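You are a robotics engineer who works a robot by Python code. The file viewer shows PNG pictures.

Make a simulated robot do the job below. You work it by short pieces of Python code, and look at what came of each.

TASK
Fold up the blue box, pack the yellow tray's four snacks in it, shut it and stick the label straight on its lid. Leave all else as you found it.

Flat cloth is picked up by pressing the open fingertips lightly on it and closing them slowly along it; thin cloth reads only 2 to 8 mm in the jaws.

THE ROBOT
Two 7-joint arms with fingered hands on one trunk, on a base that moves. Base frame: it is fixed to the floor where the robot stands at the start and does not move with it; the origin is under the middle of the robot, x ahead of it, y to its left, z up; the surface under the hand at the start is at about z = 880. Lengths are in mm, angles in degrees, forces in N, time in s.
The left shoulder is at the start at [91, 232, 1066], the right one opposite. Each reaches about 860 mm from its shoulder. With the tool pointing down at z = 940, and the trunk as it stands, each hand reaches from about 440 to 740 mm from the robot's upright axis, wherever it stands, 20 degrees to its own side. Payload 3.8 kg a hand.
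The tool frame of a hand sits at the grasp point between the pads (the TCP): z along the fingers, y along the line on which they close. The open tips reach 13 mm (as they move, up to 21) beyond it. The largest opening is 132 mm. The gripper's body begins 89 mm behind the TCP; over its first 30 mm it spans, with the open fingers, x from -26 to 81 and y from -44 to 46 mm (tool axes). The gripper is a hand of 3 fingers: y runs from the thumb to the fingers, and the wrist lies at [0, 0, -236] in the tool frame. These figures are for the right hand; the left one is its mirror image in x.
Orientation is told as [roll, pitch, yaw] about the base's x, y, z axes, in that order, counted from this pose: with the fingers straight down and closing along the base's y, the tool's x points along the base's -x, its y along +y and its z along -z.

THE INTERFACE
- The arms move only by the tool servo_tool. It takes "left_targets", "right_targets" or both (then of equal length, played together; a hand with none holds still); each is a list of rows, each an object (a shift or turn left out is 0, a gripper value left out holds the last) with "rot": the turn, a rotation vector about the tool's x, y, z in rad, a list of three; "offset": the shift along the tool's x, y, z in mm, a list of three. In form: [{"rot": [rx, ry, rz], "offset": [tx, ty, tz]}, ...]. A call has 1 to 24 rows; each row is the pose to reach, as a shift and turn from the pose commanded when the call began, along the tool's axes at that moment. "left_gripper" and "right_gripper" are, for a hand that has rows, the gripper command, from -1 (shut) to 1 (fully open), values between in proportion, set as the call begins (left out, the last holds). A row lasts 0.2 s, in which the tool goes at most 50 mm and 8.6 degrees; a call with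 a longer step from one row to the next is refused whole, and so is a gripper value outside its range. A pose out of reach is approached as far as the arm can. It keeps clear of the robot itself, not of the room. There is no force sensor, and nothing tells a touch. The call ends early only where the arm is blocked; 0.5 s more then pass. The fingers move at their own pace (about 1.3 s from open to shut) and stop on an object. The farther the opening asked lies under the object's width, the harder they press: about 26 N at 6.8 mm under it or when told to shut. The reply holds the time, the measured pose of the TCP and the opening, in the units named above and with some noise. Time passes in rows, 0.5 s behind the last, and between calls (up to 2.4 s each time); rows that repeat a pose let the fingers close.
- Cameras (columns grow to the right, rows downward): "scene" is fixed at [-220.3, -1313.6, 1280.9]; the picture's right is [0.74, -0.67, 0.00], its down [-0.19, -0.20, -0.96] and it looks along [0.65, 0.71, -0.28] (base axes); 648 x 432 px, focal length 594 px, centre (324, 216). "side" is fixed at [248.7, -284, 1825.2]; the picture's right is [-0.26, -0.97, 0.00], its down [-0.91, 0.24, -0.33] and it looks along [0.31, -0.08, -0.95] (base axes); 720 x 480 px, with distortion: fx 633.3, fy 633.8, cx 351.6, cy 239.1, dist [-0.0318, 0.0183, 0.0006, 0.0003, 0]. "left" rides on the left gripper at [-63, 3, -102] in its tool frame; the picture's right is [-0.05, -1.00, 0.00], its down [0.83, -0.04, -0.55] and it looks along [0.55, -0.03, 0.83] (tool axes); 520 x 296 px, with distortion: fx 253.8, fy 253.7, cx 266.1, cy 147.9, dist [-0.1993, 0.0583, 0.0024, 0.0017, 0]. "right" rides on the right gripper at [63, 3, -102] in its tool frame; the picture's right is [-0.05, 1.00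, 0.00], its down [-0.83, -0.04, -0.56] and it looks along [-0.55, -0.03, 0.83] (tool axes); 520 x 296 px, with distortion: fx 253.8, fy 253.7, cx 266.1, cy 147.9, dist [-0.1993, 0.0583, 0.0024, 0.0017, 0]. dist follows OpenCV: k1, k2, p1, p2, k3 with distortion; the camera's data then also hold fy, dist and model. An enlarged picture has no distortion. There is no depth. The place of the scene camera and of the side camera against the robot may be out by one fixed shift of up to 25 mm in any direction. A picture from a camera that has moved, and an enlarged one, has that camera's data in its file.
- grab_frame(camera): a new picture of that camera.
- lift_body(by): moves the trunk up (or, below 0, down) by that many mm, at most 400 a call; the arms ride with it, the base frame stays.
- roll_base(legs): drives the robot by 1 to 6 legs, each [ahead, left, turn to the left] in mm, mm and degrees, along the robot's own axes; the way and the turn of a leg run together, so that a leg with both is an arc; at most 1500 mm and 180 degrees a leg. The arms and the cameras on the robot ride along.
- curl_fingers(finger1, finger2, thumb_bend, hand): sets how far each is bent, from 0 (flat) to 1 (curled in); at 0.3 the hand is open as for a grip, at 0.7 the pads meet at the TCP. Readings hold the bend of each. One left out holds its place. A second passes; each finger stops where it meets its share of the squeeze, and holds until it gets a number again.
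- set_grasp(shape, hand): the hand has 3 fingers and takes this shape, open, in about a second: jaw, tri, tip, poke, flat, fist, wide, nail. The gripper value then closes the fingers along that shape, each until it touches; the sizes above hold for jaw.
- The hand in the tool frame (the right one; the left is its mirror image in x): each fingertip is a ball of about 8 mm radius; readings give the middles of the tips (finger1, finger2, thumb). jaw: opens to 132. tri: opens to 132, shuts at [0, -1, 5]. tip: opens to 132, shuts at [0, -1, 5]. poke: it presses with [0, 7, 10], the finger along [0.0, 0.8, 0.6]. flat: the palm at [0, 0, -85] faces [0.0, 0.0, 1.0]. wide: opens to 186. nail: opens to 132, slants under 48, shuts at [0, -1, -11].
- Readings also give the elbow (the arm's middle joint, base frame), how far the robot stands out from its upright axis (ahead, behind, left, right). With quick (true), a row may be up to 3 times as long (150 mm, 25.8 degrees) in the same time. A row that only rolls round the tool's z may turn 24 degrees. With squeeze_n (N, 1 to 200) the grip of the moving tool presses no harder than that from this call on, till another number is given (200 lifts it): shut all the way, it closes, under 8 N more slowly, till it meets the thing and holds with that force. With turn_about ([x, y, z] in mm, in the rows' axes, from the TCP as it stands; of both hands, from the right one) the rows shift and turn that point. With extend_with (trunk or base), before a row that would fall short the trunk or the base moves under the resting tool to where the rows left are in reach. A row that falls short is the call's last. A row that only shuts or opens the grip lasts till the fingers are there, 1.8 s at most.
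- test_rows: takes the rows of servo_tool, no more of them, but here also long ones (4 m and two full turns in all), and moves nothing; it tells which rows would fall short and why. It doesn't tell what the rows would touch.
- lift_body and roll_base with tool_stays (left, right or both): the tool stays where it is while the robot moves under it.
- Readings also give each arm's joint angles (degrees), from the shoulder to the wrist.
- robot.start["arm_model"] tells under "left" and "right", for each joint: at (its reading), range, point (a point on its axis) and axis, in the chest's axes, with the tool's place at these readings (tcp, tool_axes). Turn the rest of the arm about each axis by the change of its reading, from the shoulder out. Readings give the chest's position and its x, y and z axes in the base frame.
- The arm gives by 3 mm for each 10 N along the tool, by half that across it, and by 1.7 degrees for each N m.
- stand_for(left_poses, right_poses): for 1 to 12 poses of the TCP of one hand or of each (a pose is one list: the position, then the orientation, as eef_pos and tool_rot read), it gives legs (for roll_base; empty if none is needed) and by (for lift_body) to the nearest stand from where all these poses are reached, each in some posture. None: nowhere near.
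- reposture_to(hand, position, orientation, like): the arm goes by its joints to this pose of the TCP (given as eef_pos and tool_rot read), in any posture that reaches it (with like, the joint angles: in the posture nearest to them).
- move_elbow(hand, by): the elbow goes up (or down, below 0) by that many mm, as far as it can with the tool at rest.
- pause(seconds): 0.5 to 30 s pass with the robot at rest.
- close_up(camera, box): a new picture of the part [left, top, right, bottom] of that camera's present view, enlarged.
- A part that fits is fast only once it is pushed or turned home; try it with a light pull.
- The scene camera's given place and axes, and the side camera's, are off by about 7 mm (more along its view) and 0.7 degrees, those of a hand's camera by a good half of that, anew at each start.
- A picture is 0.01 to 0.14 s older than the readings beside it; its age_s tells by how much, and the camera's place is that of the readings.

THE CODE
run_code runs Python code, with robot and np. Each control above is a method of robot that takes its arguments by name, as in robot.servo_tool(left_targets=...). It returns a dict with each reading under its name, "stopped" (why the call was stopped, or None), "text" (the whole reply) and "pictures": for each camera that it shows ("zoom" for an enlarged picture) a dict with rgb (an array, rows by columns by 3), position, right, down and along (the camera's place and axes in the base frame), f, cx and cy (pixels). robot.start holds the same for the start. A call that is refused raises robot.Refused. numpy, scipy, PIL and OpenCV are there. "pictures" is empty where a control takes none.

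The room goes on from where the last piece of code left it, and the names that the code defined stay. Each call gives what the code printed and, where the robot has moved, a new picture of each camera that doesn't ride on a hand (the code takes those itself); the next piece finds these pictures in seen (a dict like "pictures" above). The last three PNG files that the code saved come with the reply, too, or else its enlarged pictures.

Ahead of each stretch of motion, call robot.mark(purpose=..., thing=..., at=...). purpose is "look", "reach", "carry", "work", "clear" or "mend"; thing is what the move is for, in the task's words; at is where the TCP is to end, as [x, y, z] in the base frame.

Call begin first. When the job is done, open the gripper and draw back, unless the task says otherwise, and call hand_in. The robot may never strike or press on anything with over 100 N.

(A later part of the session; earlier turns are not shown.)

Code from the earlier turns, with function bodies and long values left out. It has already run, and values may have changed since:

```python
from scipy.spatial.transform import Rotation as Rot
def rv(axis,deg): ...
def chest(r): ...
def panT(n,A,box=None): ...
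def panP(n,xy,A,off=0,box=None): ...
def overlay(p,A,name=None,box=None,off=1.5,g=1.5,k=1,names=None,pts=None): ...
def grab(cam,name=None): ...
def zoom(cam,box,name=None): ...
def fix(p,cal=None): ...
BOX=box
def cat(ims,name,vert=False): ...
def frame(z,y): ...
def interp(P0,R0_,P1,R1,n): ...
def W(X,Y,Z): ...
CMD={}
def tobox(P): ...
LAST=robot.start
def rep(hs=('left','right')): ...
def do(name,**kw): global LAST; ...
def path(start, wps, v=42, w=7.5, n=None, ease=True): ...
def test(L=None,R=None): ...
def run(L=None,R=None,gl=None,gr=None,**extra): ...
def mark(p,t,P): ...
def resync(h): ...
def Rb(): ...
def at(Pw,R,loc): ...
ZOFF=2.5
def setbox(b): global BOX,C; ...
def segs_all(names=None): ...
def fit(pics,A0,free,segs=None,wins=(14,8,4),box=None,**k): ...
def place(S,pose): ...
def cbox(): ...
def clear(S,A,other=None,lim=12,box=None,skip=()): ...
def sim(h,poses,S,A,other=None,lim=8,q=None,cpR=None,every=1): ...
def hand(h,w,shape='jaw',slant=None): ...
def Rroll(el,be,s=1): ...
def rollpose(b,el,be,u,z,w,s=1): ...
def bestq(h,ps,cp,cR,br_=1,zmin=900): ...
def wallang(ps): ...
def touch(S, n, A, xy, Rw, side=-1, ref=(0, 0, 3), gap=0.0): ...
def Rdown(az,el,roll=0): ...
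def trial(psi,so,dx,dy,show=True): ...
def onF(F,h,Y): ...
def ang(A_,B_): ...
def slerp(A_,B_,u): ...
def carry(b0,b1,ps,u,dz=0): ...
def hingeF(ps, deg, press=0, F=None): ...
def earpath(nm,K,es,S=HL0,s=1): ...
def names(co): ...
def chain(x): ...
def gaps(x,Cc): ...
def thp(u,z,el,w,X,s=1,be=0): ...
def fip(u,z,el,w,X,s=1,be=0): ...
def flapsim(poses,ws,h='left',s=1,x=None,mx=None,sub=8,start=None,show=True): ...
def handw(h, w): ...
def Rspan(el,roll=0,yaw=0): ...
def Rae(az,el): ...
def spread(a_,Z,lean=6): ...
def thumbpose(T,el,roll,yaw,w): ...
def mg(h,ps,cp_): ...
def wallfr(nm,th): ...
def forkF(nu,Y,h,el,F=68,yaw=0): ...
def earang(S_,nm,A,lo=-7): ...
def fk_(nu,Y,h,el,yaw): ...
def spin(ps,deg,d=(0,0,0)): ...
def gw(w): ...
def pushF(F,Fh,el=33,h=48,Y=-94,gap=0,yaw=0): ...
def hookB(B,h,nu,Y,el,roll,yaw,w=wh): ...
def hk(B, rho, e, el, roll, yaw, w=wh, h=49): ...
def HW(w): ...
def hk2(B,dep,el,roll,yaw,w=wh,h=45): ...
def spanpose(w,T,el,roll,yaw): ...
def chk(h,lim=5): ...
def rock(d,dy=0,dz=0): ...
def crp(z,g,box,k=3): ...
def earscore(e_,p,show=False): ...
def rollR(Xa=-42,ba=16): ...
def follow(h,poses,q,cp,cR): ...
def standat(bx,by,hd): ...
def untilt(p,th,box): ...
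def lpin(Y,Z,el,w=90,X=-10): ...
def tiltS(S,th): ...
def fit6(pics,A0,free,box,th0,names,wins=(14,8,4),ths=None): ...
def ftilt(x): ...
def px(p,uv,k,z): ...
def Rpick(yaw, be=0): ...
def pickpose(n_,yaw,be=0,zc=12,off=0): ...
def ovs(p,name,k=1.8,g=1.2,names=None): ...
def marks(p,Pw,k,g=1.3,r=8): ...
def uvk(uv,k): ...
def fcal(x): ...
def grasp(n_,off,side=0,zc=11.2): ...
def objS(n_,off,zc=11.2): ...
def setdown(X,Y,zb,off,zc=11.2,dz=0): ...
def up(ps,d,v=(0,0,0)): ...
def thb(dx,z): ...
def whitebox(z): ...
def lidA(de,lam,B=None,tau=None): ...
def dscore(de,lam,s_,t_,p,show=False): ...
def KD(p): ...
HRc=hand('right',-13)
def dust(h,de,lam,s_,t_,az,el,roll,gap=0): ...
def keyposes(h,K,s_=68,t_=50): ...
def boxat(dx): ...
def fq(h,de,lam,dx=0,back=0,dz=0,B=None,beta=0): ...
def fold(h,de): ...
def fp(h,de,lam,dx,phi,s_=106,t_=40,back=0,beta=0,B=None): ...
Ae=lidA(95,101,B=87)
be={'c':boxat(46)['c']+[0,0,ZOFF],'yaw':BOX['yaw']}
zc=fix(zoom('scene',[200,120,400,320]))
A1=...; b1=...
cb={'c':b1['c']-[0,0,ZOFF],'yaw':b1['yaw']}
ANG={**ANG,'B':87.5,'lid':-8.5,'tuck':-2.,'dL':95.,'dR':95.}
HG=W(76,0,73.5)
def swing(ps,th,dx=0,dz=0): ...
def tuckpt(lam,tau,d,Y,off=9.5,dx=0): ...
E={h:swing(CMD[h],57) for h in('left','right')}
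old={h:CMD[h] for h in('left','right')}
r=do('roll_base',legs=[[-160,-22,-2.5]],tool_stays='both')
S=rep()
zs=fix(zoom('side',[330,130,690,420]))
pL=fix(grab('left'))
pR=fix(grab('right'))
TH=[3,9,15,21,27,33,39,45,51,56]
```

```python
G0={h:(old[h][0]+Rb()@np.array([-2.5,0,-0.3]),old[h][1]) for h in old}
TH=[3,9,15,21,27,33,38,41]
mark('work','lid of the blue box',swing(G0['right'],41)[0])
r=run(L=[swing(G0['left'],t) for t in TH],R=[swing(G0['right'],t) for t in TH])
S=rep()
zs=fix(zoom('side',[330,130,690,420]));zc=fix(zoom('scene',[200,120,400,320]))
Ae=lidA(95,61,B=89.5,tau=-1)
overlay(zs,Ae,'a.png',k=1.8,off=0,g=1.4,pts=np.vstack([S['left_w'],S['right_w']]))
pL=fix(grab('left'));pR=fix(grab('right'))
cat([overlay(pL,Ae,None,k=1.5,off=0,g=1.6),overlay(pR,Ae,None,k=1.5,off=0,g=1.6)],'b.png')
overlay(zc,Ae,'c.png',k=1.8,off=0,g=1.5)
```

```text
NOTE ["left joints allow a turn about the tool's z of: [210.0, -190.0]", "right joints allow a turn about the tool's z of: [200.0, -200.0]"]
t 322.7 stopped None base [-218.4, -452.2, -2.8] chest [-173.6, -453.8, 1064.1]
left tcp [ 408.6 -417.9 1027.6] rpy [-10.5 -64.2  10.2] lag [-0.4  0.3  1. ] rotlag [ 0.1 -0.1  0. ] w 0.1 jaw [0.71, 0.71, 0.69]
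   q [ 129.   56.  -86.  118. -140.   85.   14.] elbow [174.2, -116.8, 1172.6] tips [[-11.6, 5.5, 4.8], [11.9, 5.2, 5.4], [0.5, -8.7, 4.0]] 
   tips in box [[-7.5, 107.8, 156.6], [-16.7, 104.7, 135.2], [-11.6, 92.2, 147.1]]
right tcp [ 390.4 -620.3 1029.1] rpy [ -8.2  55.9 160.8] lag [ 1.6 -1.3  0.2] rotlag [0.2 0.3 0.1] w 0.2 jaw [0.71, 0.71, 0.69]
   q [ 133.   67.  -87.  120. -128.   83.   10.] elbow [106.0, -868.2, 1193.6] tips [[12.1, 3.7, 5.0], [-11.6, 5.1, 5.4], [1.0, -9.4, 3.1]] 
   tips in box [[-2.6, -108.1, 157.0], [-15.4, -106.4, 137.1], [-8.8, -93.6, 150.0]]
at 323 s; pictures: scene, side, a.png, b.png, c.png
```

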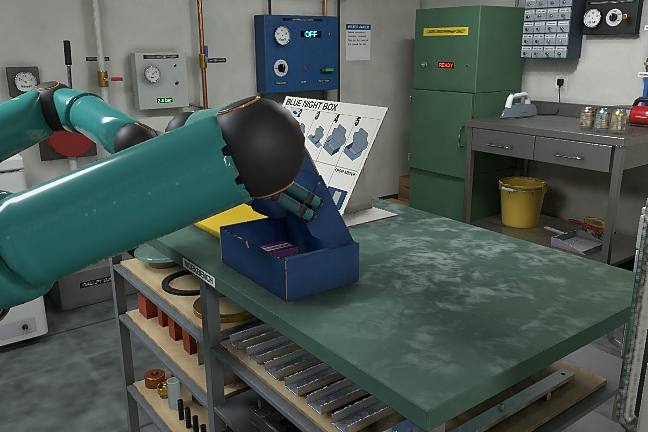

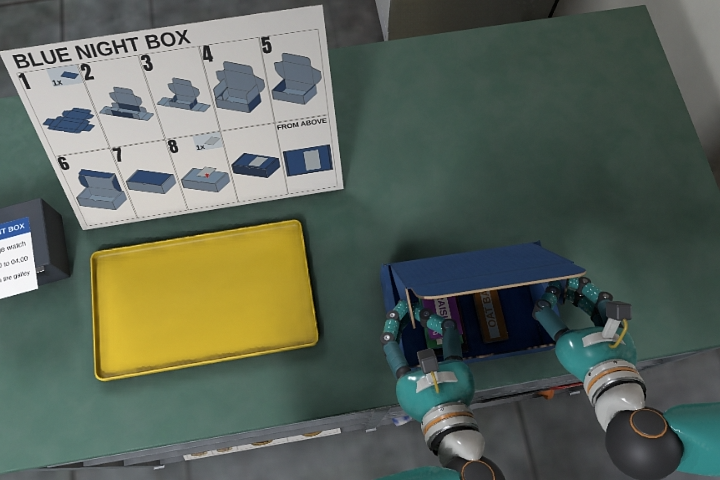

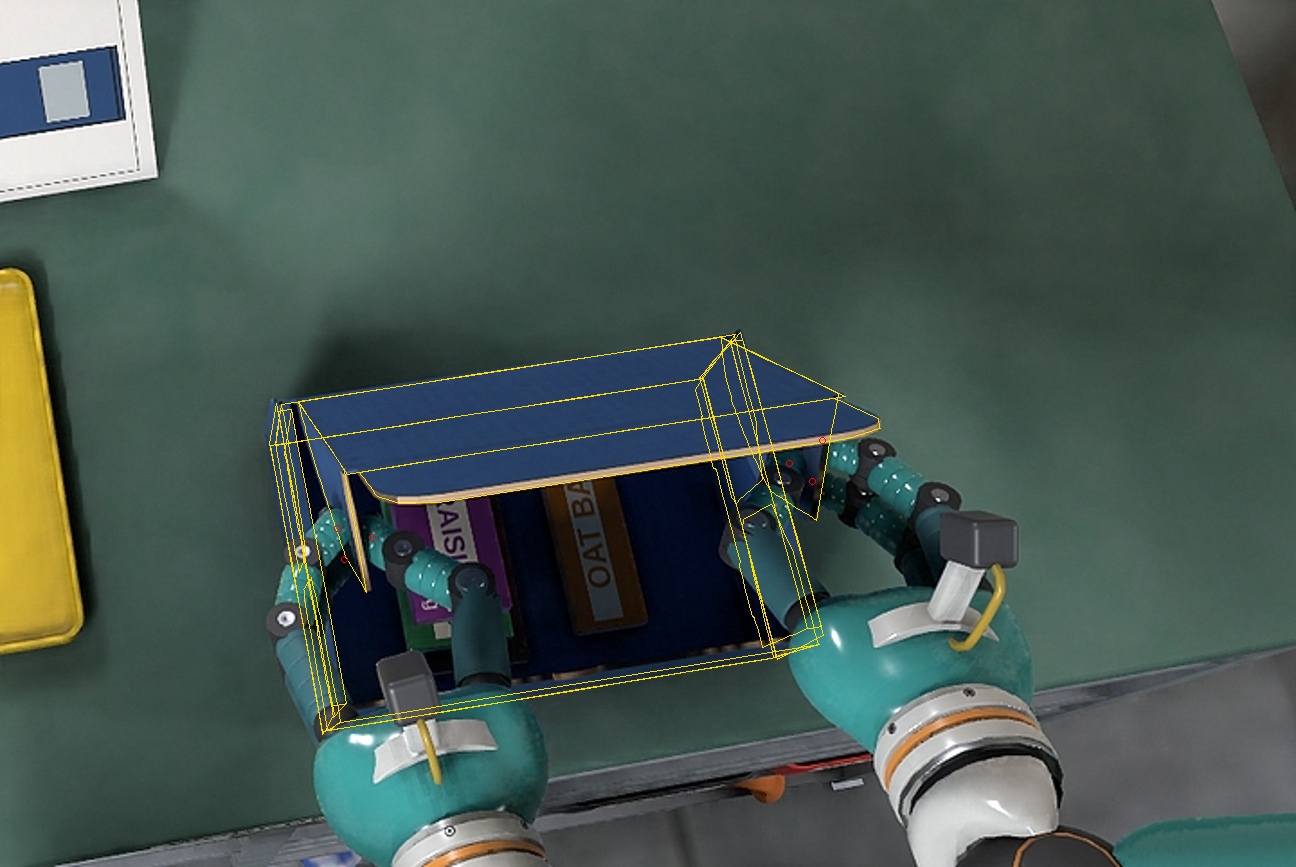

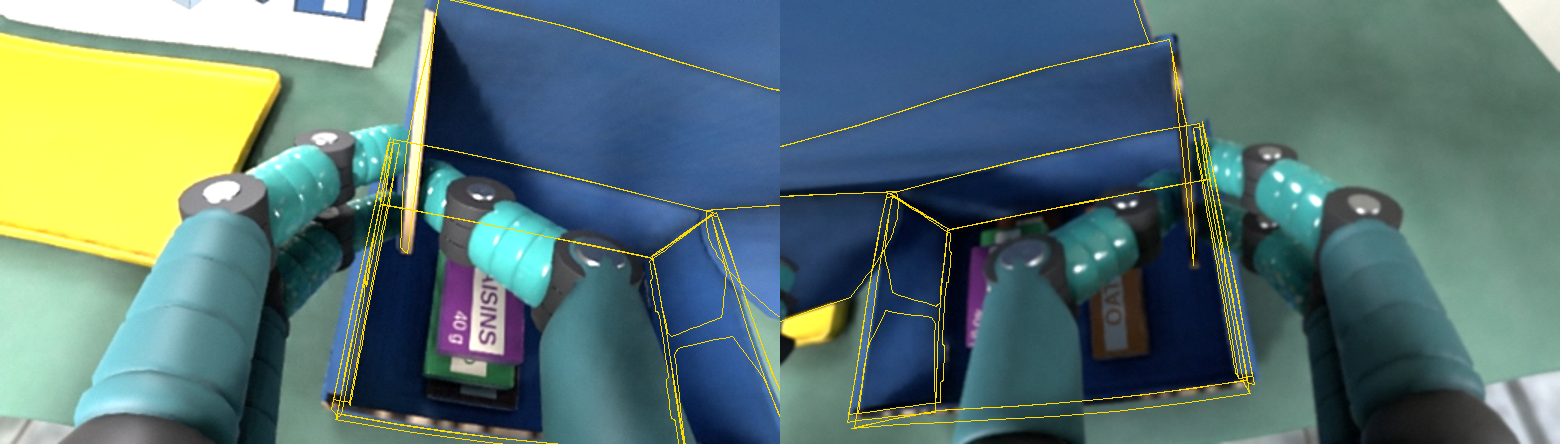

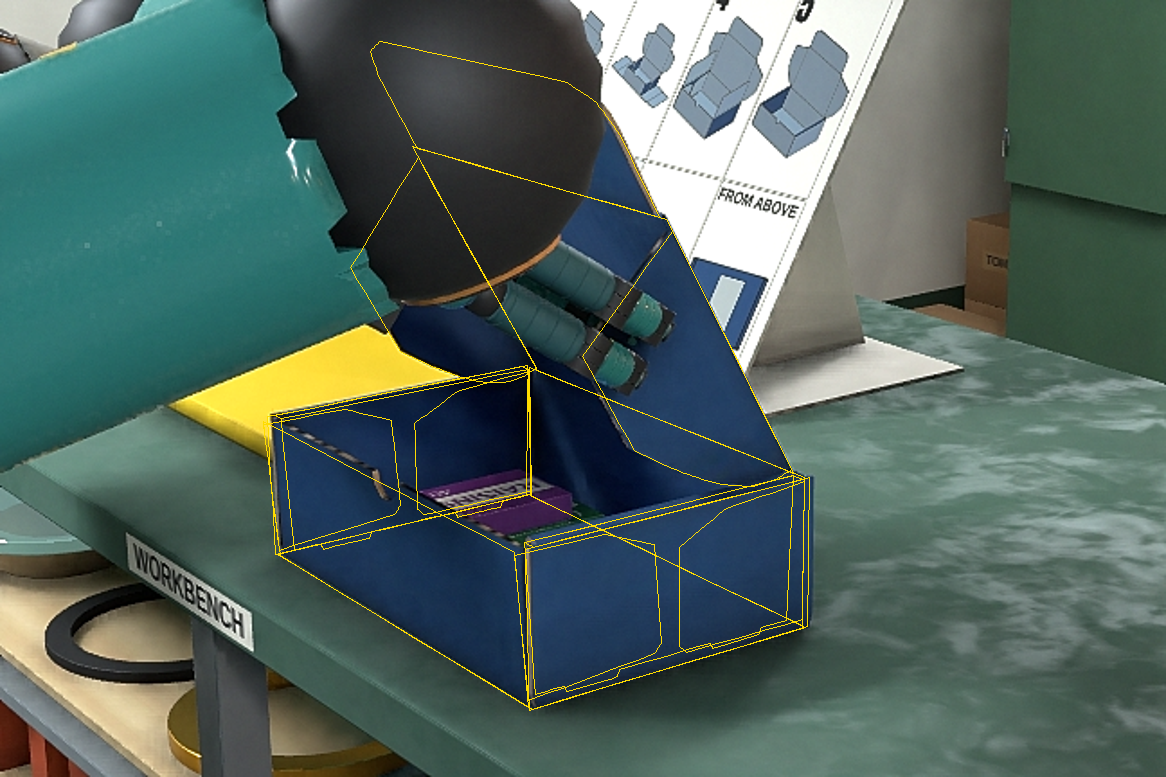

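```python
b1,A1=fit([zs,zc],{**Ae,'F':89},['lid','tuck','F'],segs=segs_all(['lid','tuck','oR','sL','F','B']),wins=(6,4,3))
print(b1)
def Rtuck(nu,ga):
    n_=np.array([np.cos(np.radians(nu)),0,np.sin(np.radians(nu))]);g=np.radians(ga)
    z=np.array([0,np.cos(g),0])-np.sin(g)*n_;y=np.array([n_[2],0,-n_[0]]);return Rb()@frame(z,y)
def tk(lam,tau,d=55,Y=5,gap=0,nup=None,ga=32):
    nu=90-lam+tau;nup=np.interp(nu,[46,111,170],[80,112,152]) if nup is None else nup
    Pc,A_=tuckpt(lam,tau,d,Y,9.3+gap);return at(Pc,Rtuck(nup,ga),(-12,1.5,3.2)),A_
EL={h:swing(G0[h],58.5) for h in G0}
SLp=place(hand('left',-3),EL['left'])
for tau in(0,20,40,55,62,68,75):
    ps,A_=tk(43,tau);print(tau,tobox(ps[0]).round(),'| L:',clear(SLp,A_,lim=16,skip=('dL',)),'| R:',clear(place(HRc,ps),A_,SLp,lim=6))
for lam,tau in((43,90),(43,106),(35,107),(27,107),(22,106),(16,104)):
    ps,A_=tk(lam,tau);A_['F']=89.5;print(lam,tau,tobox(ps[0]).round(),'tip',tobox(panP('tuck',[353.5,0],A_,0,cbox())).round(1),clear(place(HRc,ps),A_,lim=9))
```

```text
['lid', 'tuck', 'F'] [51, 17] [ 457.6 -526.    -6.2   42.8   -7.2   60.8] rms 0.90
{'c': array([ 457.6, -526. ,  883. ]), 'yaw': np.float64(-6.1839430853415145)}
0 [-63.   9. 227.] | L:  | R: tuck:f2 -0.1, tuck:fing 3.5
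20 [-79.   9. 213.] | L:  | R: tuck:f2 -0.1, tuck:fing 3.0
40 [-88.   9. 194.] | L:  | R: tuck:f2 -0.2, tuck:fing 2.4
55 [-91.   9. 179.] | L: tuck:thumb 14.9 | R: tuck:f2 -0.2, tuck:fing 2.0
62 [-91.   9. 172.] | L: tuck:thumb 7.7 | R: tuck:f2 -0.2, tuck:fing 1.7
68 [-90.   9. 166.] | L: tuck:thumb 2.6 | R: tuck:f2 -0.2, tuck:fing 1.5
75 [-89.   9. 159.] | L: tuck:thumb -4.5 | R: tuck:f2 -0.2, tuck:fing 1.4
43 90 [-83.   9. 145.] tip [-74.1   0.  123.5] tuck:f2 -0.2, tuck:fing 1.0
43 106 [-73.   9. 132.] tip [-59.4   0.  113.2] tuck:f2 -0.2, tuck:fing 0.6
35 107 [-79.   9. 111.] tip [-62.7   0.   93.7] tuck:f2 -0.2, tuck:fing 0.4
27 107 [-83.   9.  90.] tip [-64.3  -0.   74.3] F:f2 5.5, F:thumb 7.1, tuck:f2 -0.2, tuck:fing 0.2
22 106 [-84.   9.  77.] tip [-65.    0.   62.3] F:f2 -7.2, F:fing -3.1, tuck:f2 -0.1, tuck:fing -0.1
16 104 [-86.   9.  62.] tip [-65.4  -0.   47.7] F:f2 -7.8, F:fing -8.4, tuck:f2 -0.1, tuck:fing -1.2
at 323 s; pictures: none, as the robot has not moved
```

```python
A43={**lidA(92,43,B=89.5,tau=-1),'F':89}
def backz(ps,d): return (ps[0]-d*ps[1][:,2],ps[1])
p1=backz(EL['right'],40);tgt=tk(43,0,d=42,gap=16)[0];mid=interp(*p1,*tgt,20)
print(tobox(p1[0]).round(),tobox(tgt[0]).round(),np.degrees(Rot.from_matrix(p1[1].T@tgt[1]).magnitude()))
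RA=[backz(EL['right'],d) for d in(0,14,40)]
RB=path(p1,[(W(-76,-150,150),mid[3][1]),(W(-70,-152,205),mid[9][1]),(W(-52,-95,240),mid[15][1]),(W(-45,-30,244),mid[19][1]),tgt],v=38,w=8.0)
print(len(RB))
cp,cR=chest(LAST);q=follow('right',[swing(G0['right'],t) for t in(45,50,55,58.5)],np.array(LAST['right_joint angles'],float),cp,cR)[-1][0]
q=sim('right',RA,hand('right',22),A43,SLp,lim=8,q=q)
q=sim('right',RB,hand('right',15),A43,SLp,lim=12,q=q,every=2)
TP=[tk(43,t,d=42)[0] for t in(0,20,40,60,80,106)]+[tk(l,107,d=42)[0] for l in(35,27,21)]
for ps,(q,e,el) in zip(TP,follow('right',TP,q,cp,cR)): print(tobox(ps[0]).round(),q.round().astype(int),round(e,1),el.round())
```

```text
[-72. -99. 130.] [-43.   9. 230.] 98.03891413635981
15
r 0 [ -33. -102.  119.] [ 131   63 -101  133 -156   93   31]  dR:f2 6.5
r 1 [ -47. -101.  123.] [ 132   63 -102  135 -155   95   32]  dR:f2 6.0
r 2 [-72. -99. 130.] [ 135   62 -102  139 -152   99   34]  
r 0 [ -73. -109.  134.] [ 132   69  -99  142 -155   94   29]  
r 2 [ -76. -149.  149.] [ 115   93  -79  143 -153   64    6] ERR 18 
r 4 [ -73. -151.  177.] [ 107  102  -65  137 -130   39  -20]  
r 6 [ -70. -151.  206.] [107 104 -63 125 -83  29 -70]  
r 8 [ -60. -121.  224.] [ 105   94  -56  111  -56   41 -102]  tuck:th 9.2
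r 10 [-51. -90. 240.] [ 105   80  -48   94  -49   60 -116]  
r 12 [-46. -39. 243.] [ 109   63  -44   76  -50   78 -125]  
r 14 [-43.   9. 230.] [ 109   55  -42   72  -54   78 -124]  
[-54.   9. 218.] [ 106   56  -40   77  -56   77 -122] 0.0 [ 141. -854. 1080.]
[-67.   9. 208.] [ 101   59  -37   88  -62   71 -124] 0.0 [ 129. -874. 1066.]
[-75.   9. 194.] [  96   61  -34   97  -69   65 -126] 0.0 [ 117. -889. 1050.]
[-78.   9. 178.] [  92   62  -33  104  -76   60 -128] 0.0 [ 106. -902. 1035.]
[-77.   9. 162.] [  87   64  -33  111  -85   52 -133] 0.0 [  91. -915. 1021.]
[-68.   9. 144.] [  83   68  -38  117  -98   37 -138] 0.0 [  73. -932. 1018.]
[-75.   9. 123.] [  84   72  -46  121 -109   26 -133] 0.0 [  61. -944. 1030.]
[-81.   9. 102.] [  80   72  -49  124 -124   22 -126] 0.0 [  54. -948. 1019.]
[-83.   9.  87.] [  79   72  -50  124 -127   21 -125] 0.0 [  52. -948. 1011.]
at 323 s; pictures: none, as the robot has not moved
```

```python
DX=12
EL={h:swing(G0[h],58.5,dx=DX) for h in G0}
BOX0=dict(BOX);HG0=HG.copy()
LW={h:[swing(G0[h],t,dx=DX*u) for t,u in((44,.15),(49,.45),(54,.75),(57.5,.95),(58.5,1))] for h in G0}
setbox({'c':BOX0['c']+Rb()@np.array([DX,0,0]),'yaw':BOX0['yaw']})
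SLp=place(hand('left',-3),EL['left'])
p1=backz(EL['right'],30);tgt=tk(43,0,d=42,gap=16)[0]
Ra=rv([0,0,1],30)@p1[1];mid=interp(p1[0],Ra,*tgt,20)
RA=[backz(EL['right'],d) for d in(0,12,30)]
RB=path(p1,[(W(-66,-116,132),Ra),(W(-66,-142,165),mid[4][1]),(W(-62,-138,212),mid[10][1]),(W(-50,-88,243),mid[16][1]),(W(-45,-30,244),mid[19][1]),tgt],v=38,w=8.0)
print(len(RB))
q=follow('right',LW['right'],np.array(LAST['right_joint angles'],float),cp,cR)[-1][0]
q=sim('right',RA,hand('right',22),A43,SLp,lim=8,q=q)
q=sim('right',RB,hand('right',15),A43,SLp,lim=12,q=q,every=1)
test(LW['left'],LW['right']+RA+RB)
```

```text
15
r 0 [ -33. -102.  119.] [ 130   63 -101  130 -156   91   30]  dR:f2 6.5
r 1 [ -45. -101.  122.] [ 131   63 -101  133 -155   92   31]  dR:f2 6.1
r 2 [ -62. -100.  127.] [ 133   63 -101  136 -154   95   32]  
r 0 [ -63. -102.  128.] [ 131   67 -100  137 -157   91   29]  dR:f2 8.5
r 1 [ -64. -106.  129.] [ 123   75  -92  140 -162   80   20]  dR:f2 11.2
r 2 [ -65. -110.  130.] [ 111   82  -81  141 -163   68   12]  
r 3 [ -66. -115.  132.] [  98   88  -67  139 -161   54    3]  
r 4 [ -66. -124.  142.] [  89   93  -55  136 -150   39   -9]  
r 5 [ -66. -136.  157.] [  89   99  -53  131 -129   25  -30]  
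r 6 [ -65. -141.  173.] [ 96 101 -60 124 -91  20 -69]  
r 7 [ -64. -140.  191.] [ 96  99 -55 116 -61  28 -99]  
r 8 [ -62. -138.  209.] [  95   94  -48  108  -50   40 -113]  
r 9 [ -58. -122.  222.] [  96   86  -44   99  -48   52 -117]  tuck:th 10.2
r 10 [ -54. -104.  233.] [  99   78  -41   90  -49   64 -120]  
r 11 [-49. -81. 243.] [ 104   69  -40   80  -50   74 -123]  
r 12 [-46. -44. 244.] [ 108   60  -41   71  -52   81 -126]  
r 13 [-44.  -9. 236.] [ 110   55  -41   68  -54   82 -126]  
r 14 [-43.   9. 230.] [ 110   53  -41   68  -56   80 -125]  
23 rows: every row is in reach
left fingertips at the last pose, as now bent (base frame): [[410.0, -411.0, 1006.0], [406.0, -414.0, 982.0], [407.0, -426.0, 996.0]]
right fingertips at the last pose, as now bent (base frame): [[391.0, -498.0, 1115.0], [388.0, -510.0, 1095.0], [376.0, -504.0, 1109.0]]
at 323 s; pictures: scene, side
```

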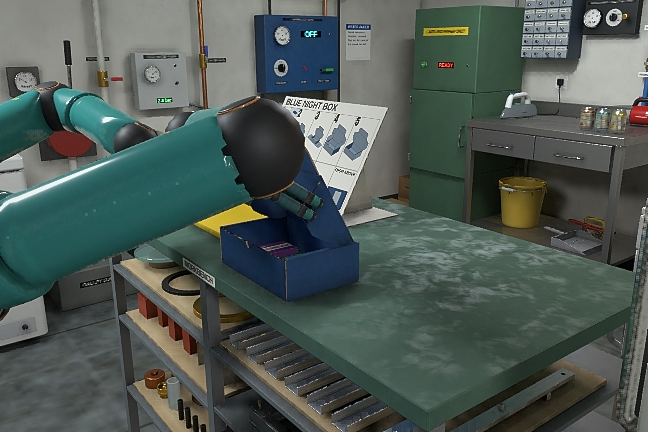

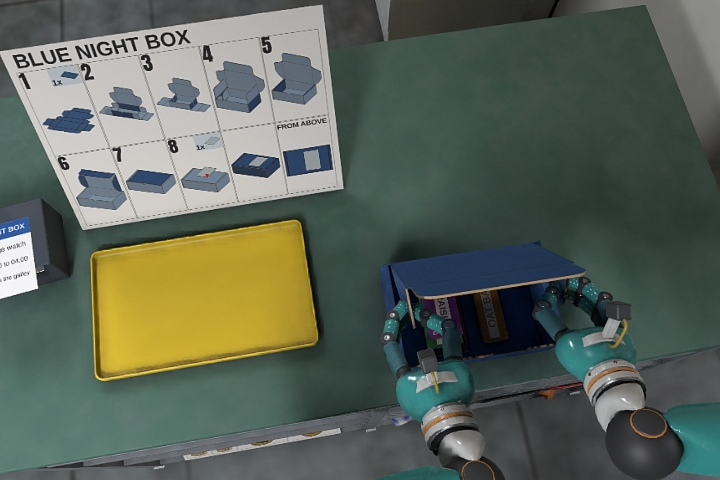

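```python
mark('work','lid of the blue box',LW['right'][-1][0])
r=run(L=LW['left'],R=LW['right'])
S=rep()
zs=fix(zoom('side',[330,130,690,420]));zc=fix(zoom('scene',[200,120,400,320]))
overlay(zs,A43,'a.png',k=1.8,off=0,g=1.4,pts=np.vstack([S['left_w'],S['right_w']]))
pL=fix(grab('left'));pR=fix(grab('right'))
cat([overlay(pL,A43,None,k=1.5,off=0,g=1.6),overlay(pR,A43,None,k=1.5,off=0,g=1.6)],'b.png')
overlay(zc,A43,'c.png',k=1.8,off=0,g=1.5)
```

```text
NOTE ["left joints allow a turn about the tool's z of: [250.0, -130.0]", "right joints allow a turn about the tool's z of: [160.0, -240.0]"]
t 324.0 stopped None base [-218.4, -452.2, -2.8] chest [-174.5, -454.4, 1064.7]
left tcp [ 402.  -417.7  994.1] rpy [-39.  -79.7  37.4] lag [-1.  -0.1 -1.5] rotlag [-0.   0.  -0.1] w 0.1 jaw [0.71, 0.71, 0.69]
   q [ 134.   50. -109.  124. -164.   92.   39.] elbow [177.5, -150.7, 1175.7] tips [[-11.6, 5.5, 4.8], [11.9, 5.2, 5.4], [0.5, -8.7, 4.0]] 
   tips in box [[-28.8, 107.3, 125.2], [-31.2, 104.1, 102.1], [-30.0, 91.7, 115.0]]
right tcp [ 381.6 -617.6  997.9] rpy [-22.2  72.8 147.5] lag [-0.5  0.7 -0.2] rotlag [ 0.2 -0.1 -0.4] w 0.2 jaw [0.71, 0.71, 0.69]
   q [ 126.   63.  -96.  130. -158.   92.   27.] elbow [122.0, -864.1, 1158.2] tips [[11.8, 5.3, 5.5], [-11.6, 5.1, 5.4], [1.0, -9.4, 3.1]] 
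   tips in box [[-26.1, -108.0, 128.1], [-32.3, -104.7, 105.8], [-29.9, -91.9, 120.1]]
at 324 s; pictures: scene, side, a.png, b.png, c.png
```

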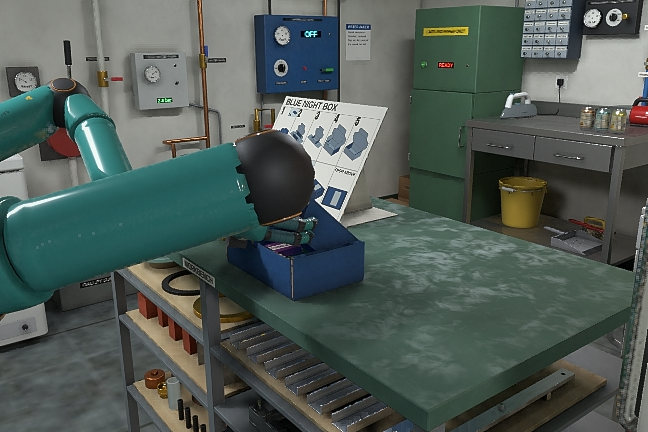

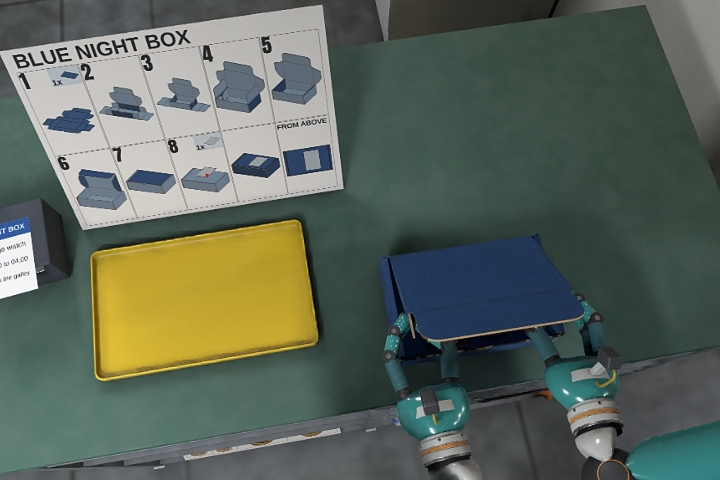

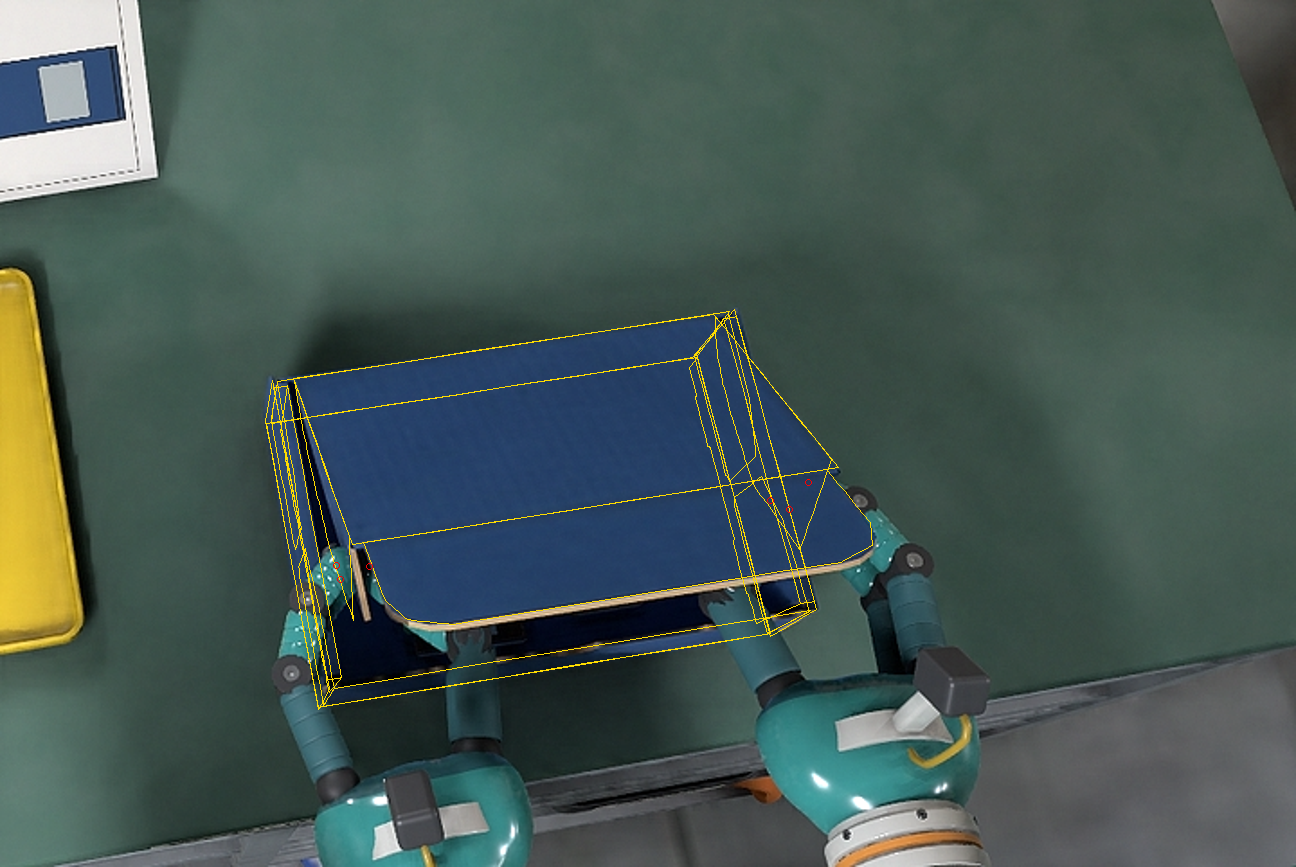

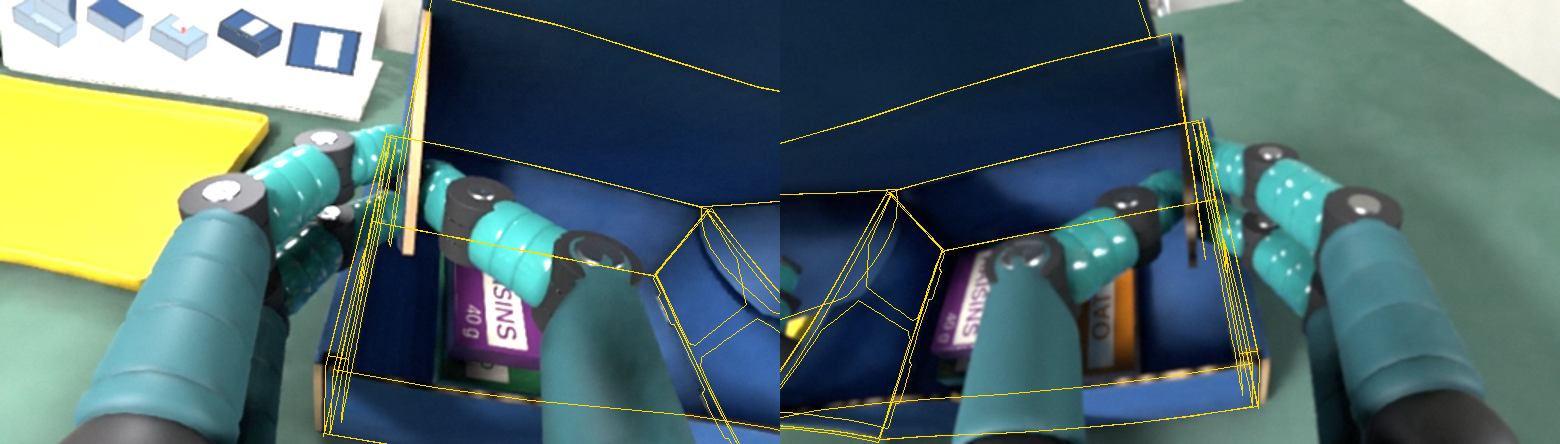

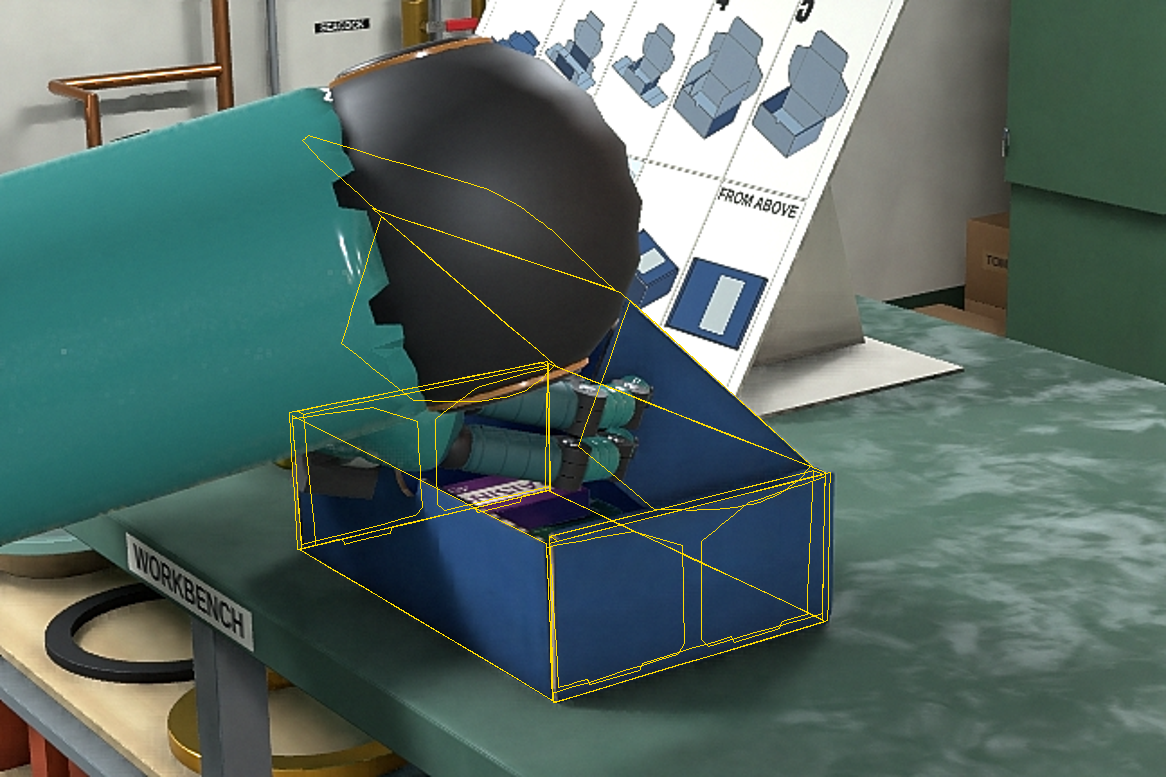

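```python
ANG={**A43,'dL':96,'dR':89}
q=sim('right',RB,hand('right',-12),ANG,SLp,lim=5,every=30)
mark('clear','right dust flap',RA[-1][0])
r=run(R=[RA[0]]+RA,gr=22)
if chk('right'):
    mark('reach','tuck flap of the blue box lid',RB[-1][0])
    r=run(R=RB,gr=0)
S=rep()
zs=fix(zoom('side',[330,130,690,420]));zc=fix(zoom('scene',[200,120,400,320]))
overlay(zs,ANG,'a.png',k=1.8,off=0,g=1.4,pts=np.vstack([S['left_w'],S['right_w']]))
pL=fix(grab('left'));pR=fix(grab('right'))
cat([overlay(pL,ANG,None,k=1.5,off=0,g=1.6),overlay(pR,ANG,None,k=1.5,off=0,g=1.6)],'b.png')
overlay(zc,ANG,'c.png',k=1.8,off=0,g=1.5)
```

```text
r 0 [ -63. -102.  128.] [ 128   67  -96  137 -158   92   27]  dR:f2 2.5
r 1 [ -64. -106.  129.] [ 121   75  -91  140 -162   81   20]  dR:f2 3.6
r 14 [-43.   9. 230.] [ 109   52  -41   68  -56   80 -126]  
NOTE ["right joints allow a turn about the tool's z of: [160.0, -240.0]"]
right lag [ 0.1  1.8 -2.7] w 23.1 [0.63, 0.63, 0.64] [[-56.6, -119.0, 132.5], [-63.1, -117.0, 109.9], [-57.1, -78.9, 125.5]]
NOTE ["right joints allow a turn about the tool's z of: [340.0, -40.0]"]
t 330.9 stopped None base [-218.4, -452.2, -2.8] chest [-174.7, -454.6, 1065.7]
left tcp [ 403.2 -418.   995.9] rpy [-38.  -79.8  36.5] lag [ 0.2 -0.4  0.3] rotlag [ 0.2  0.  -0.1] w 0.1 jaw [0.71, 0.71, 0.69]
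   q [ 134.   49. -109.  124. -164.   92.   38.] elbow [180.8, -154.1, 1180.8] tips [[-12.0, 5.2, 4.0], [11.9, 5.2, 5.4], [0.5, -8.7, 4.0]] 
   tips in box [[-28.3, 106.8, 127.6], [-30.0, 104.0, 103.9], [-28.7, 91.5, 116.8]]
right tcp [ 382.3 -507.4 1107.8] rpy [ -17.7   56.5 -111.1] lag [-1.7  0.4 -1. ] rotlag [-0.2  0.2 -0.2] w 0.2 jaw [0.72, 0.72, 0.71]
   q [ 126.   61.  -77.   70.  -28.   68. -139.] elbow [126.3, -853.6, 1164.2] tips [[11.8, 2.9, 3.1], [-12.4, 3.0, 2.9], [-0.5, 1.4, 0.7]] 
   tips in box [[-40.5, 17.7, 236.5], [-43.9, 4.7, 216.4], [-43.6, 9.1, 227.8]]
at 331 s; pictures: scene, side, a.png, b.png, c.png
```

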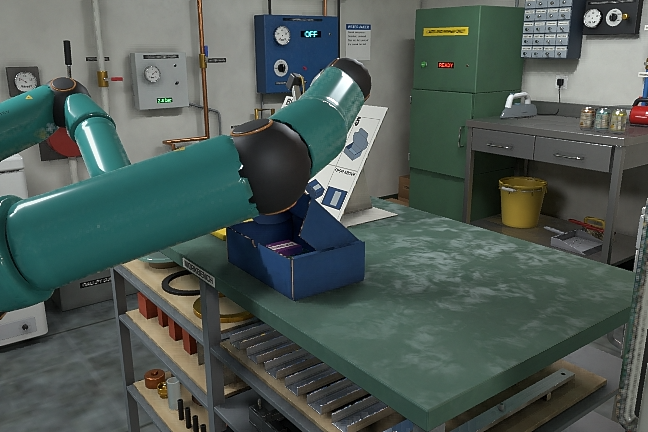

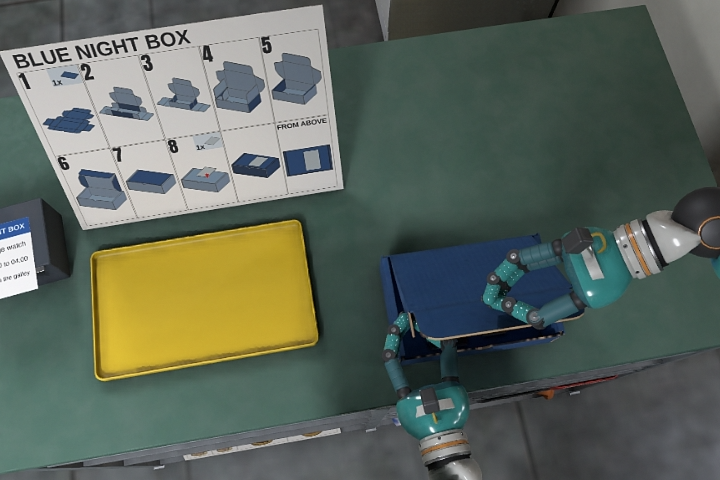

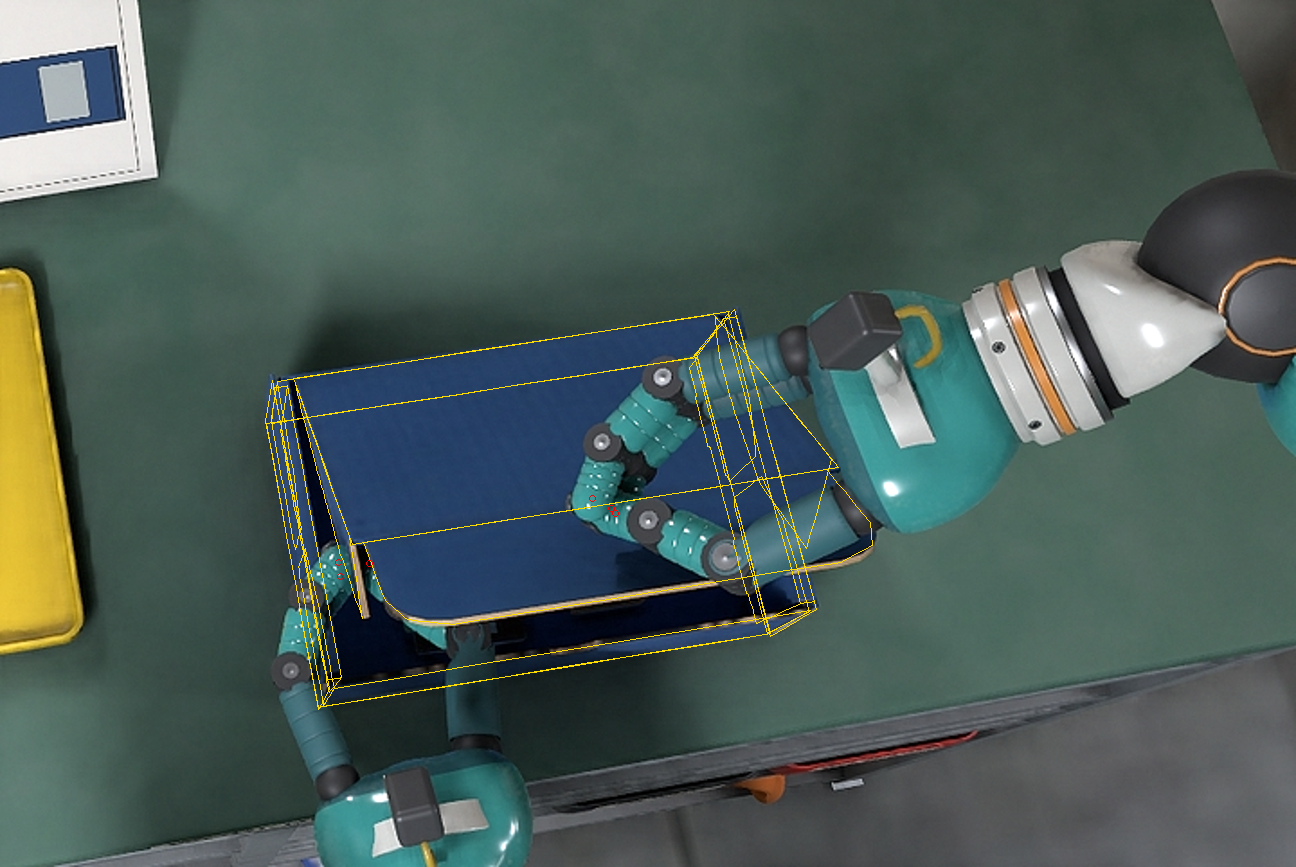

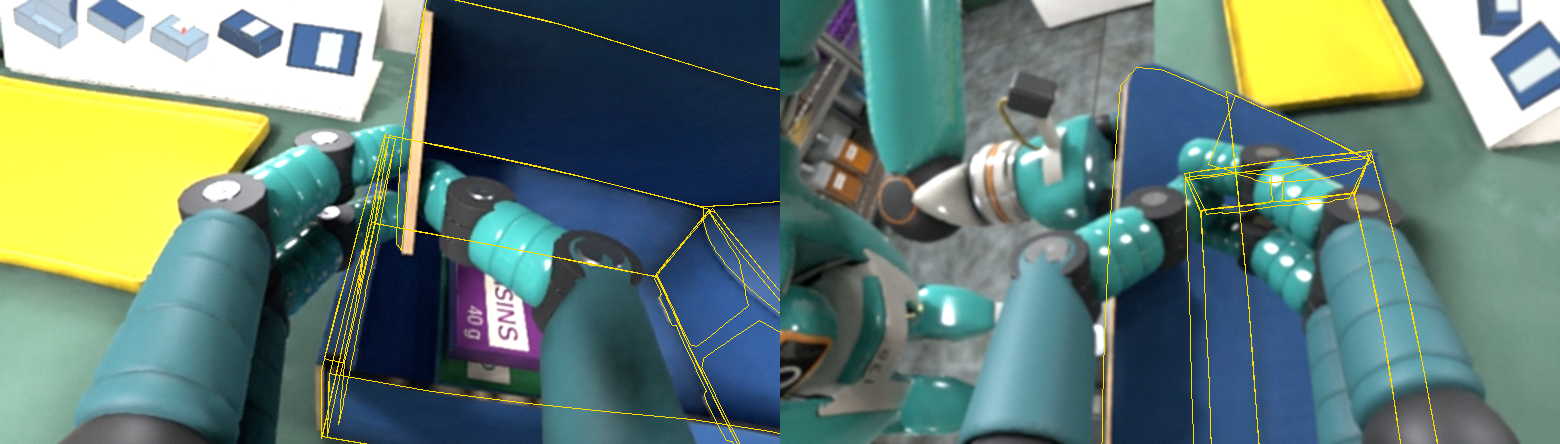

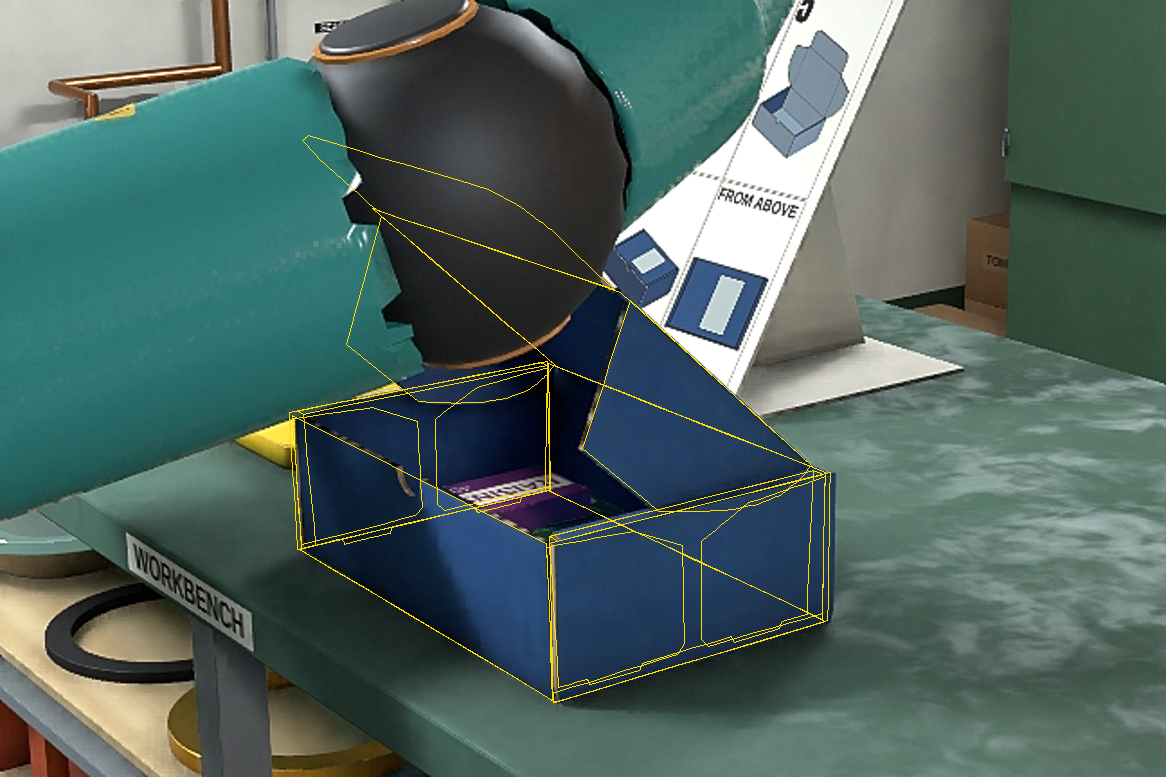

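```python
def tk(lam,tau,d=43,Y=18,gap=0,nup=None,ga=32):
    nu=90-lam+tau;nup=np.interp(nu,[46,111,170],[80,114,156]) if nup is None else nup
    Pc,A_=tuckpt(lam,tau,d,Y,9.3+gap);return at(Pc,Rtuck(nup,ga),(-12.3,2.8,3.0)),A_
TP=[tk(43.5,-1,gap=4)[0]]+[tk(43.5,t)[0] for t in(5,14,23,32,41,50,58,62)]
mark('work','tuck flap of the blue box lid',TP[-1][0])
r=run(R=TP)
S=rep()
Ae={**ANG,'tuck':62,'lid':180-43.5-89.5}
zs=fix(zoom('side',[330,130,690,420]));zc=fix(zoom('scene',[200,120,400,320]))
overlay(zs,Ae,'a.png',k=1.8,off=0,g=1.4,pts=np.vstack([S['left_w'],S['right_w']]))
pL=fix(grab('left'));pR=fix(grab('right'))
cat([overlay(pL,Ae,None,k=1.5,off=0,g=1.6),overlay(pR,Ae,None,k=1.5,off=0,g=1.6)],'b.png')
overlay(zc,Ae,'c.png',k=1.8,off=0,g=1.5)
```

```text
NOTE ["right joints allow a turn about the tool's z of: [360.0, -30.0]"]
t 333.2 stopped None base [-218.4, -452.2, -2.8] chest [-173.1, -455.3, 1062.7]
left tcp [ 404.  -416.9  992. ] rpy [-38.7 -80.   37.1] lag [ 1.   0.7 -3.6] rotlag [ 0.2 -0.2 -0.1] w 0.1 jaw [0.72, 0.71, 0.69]
   q [ 134.   50. -109.  124. -164.   92.   38.] elbow [180.5, -152.9, 1176.3] tips [[-12.3, 3.4, 4.4], [11.9, 5.6, 5.7], [0.5, -8.7, 4.0]] 
   tips in box [[-27.1, 106.2, 124.1], [-29.0, 105.6, 99.9], [-28.1, 92.7, 112.9]]
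right tcp [ 348.3 -490.5 1063.6] rpy [ 40.   51.5 -62.8] lag [-0.2  0.1  7.8] rotlag [ 0.5 -1.   0.2] w 0.2 jaw [0.71, 0.71, 0.7]
   q [ 125.   74.  -81.  104.  -47.   33. -147.] elbow [83.2, -908.6, 1160.9] tips [[11.6, 4.3, 4.0], [-12.1, 6.0, 3.7], [0.1, -1.4, 3.8]] 
   tips in box [[-79.6, 31.5, 193.5], [-70.0, 18.9, 175.8], [-80.9, 25.4, 182.3]]
at 333 s; pictures: scene, side, a.png, b.png, c.png
```

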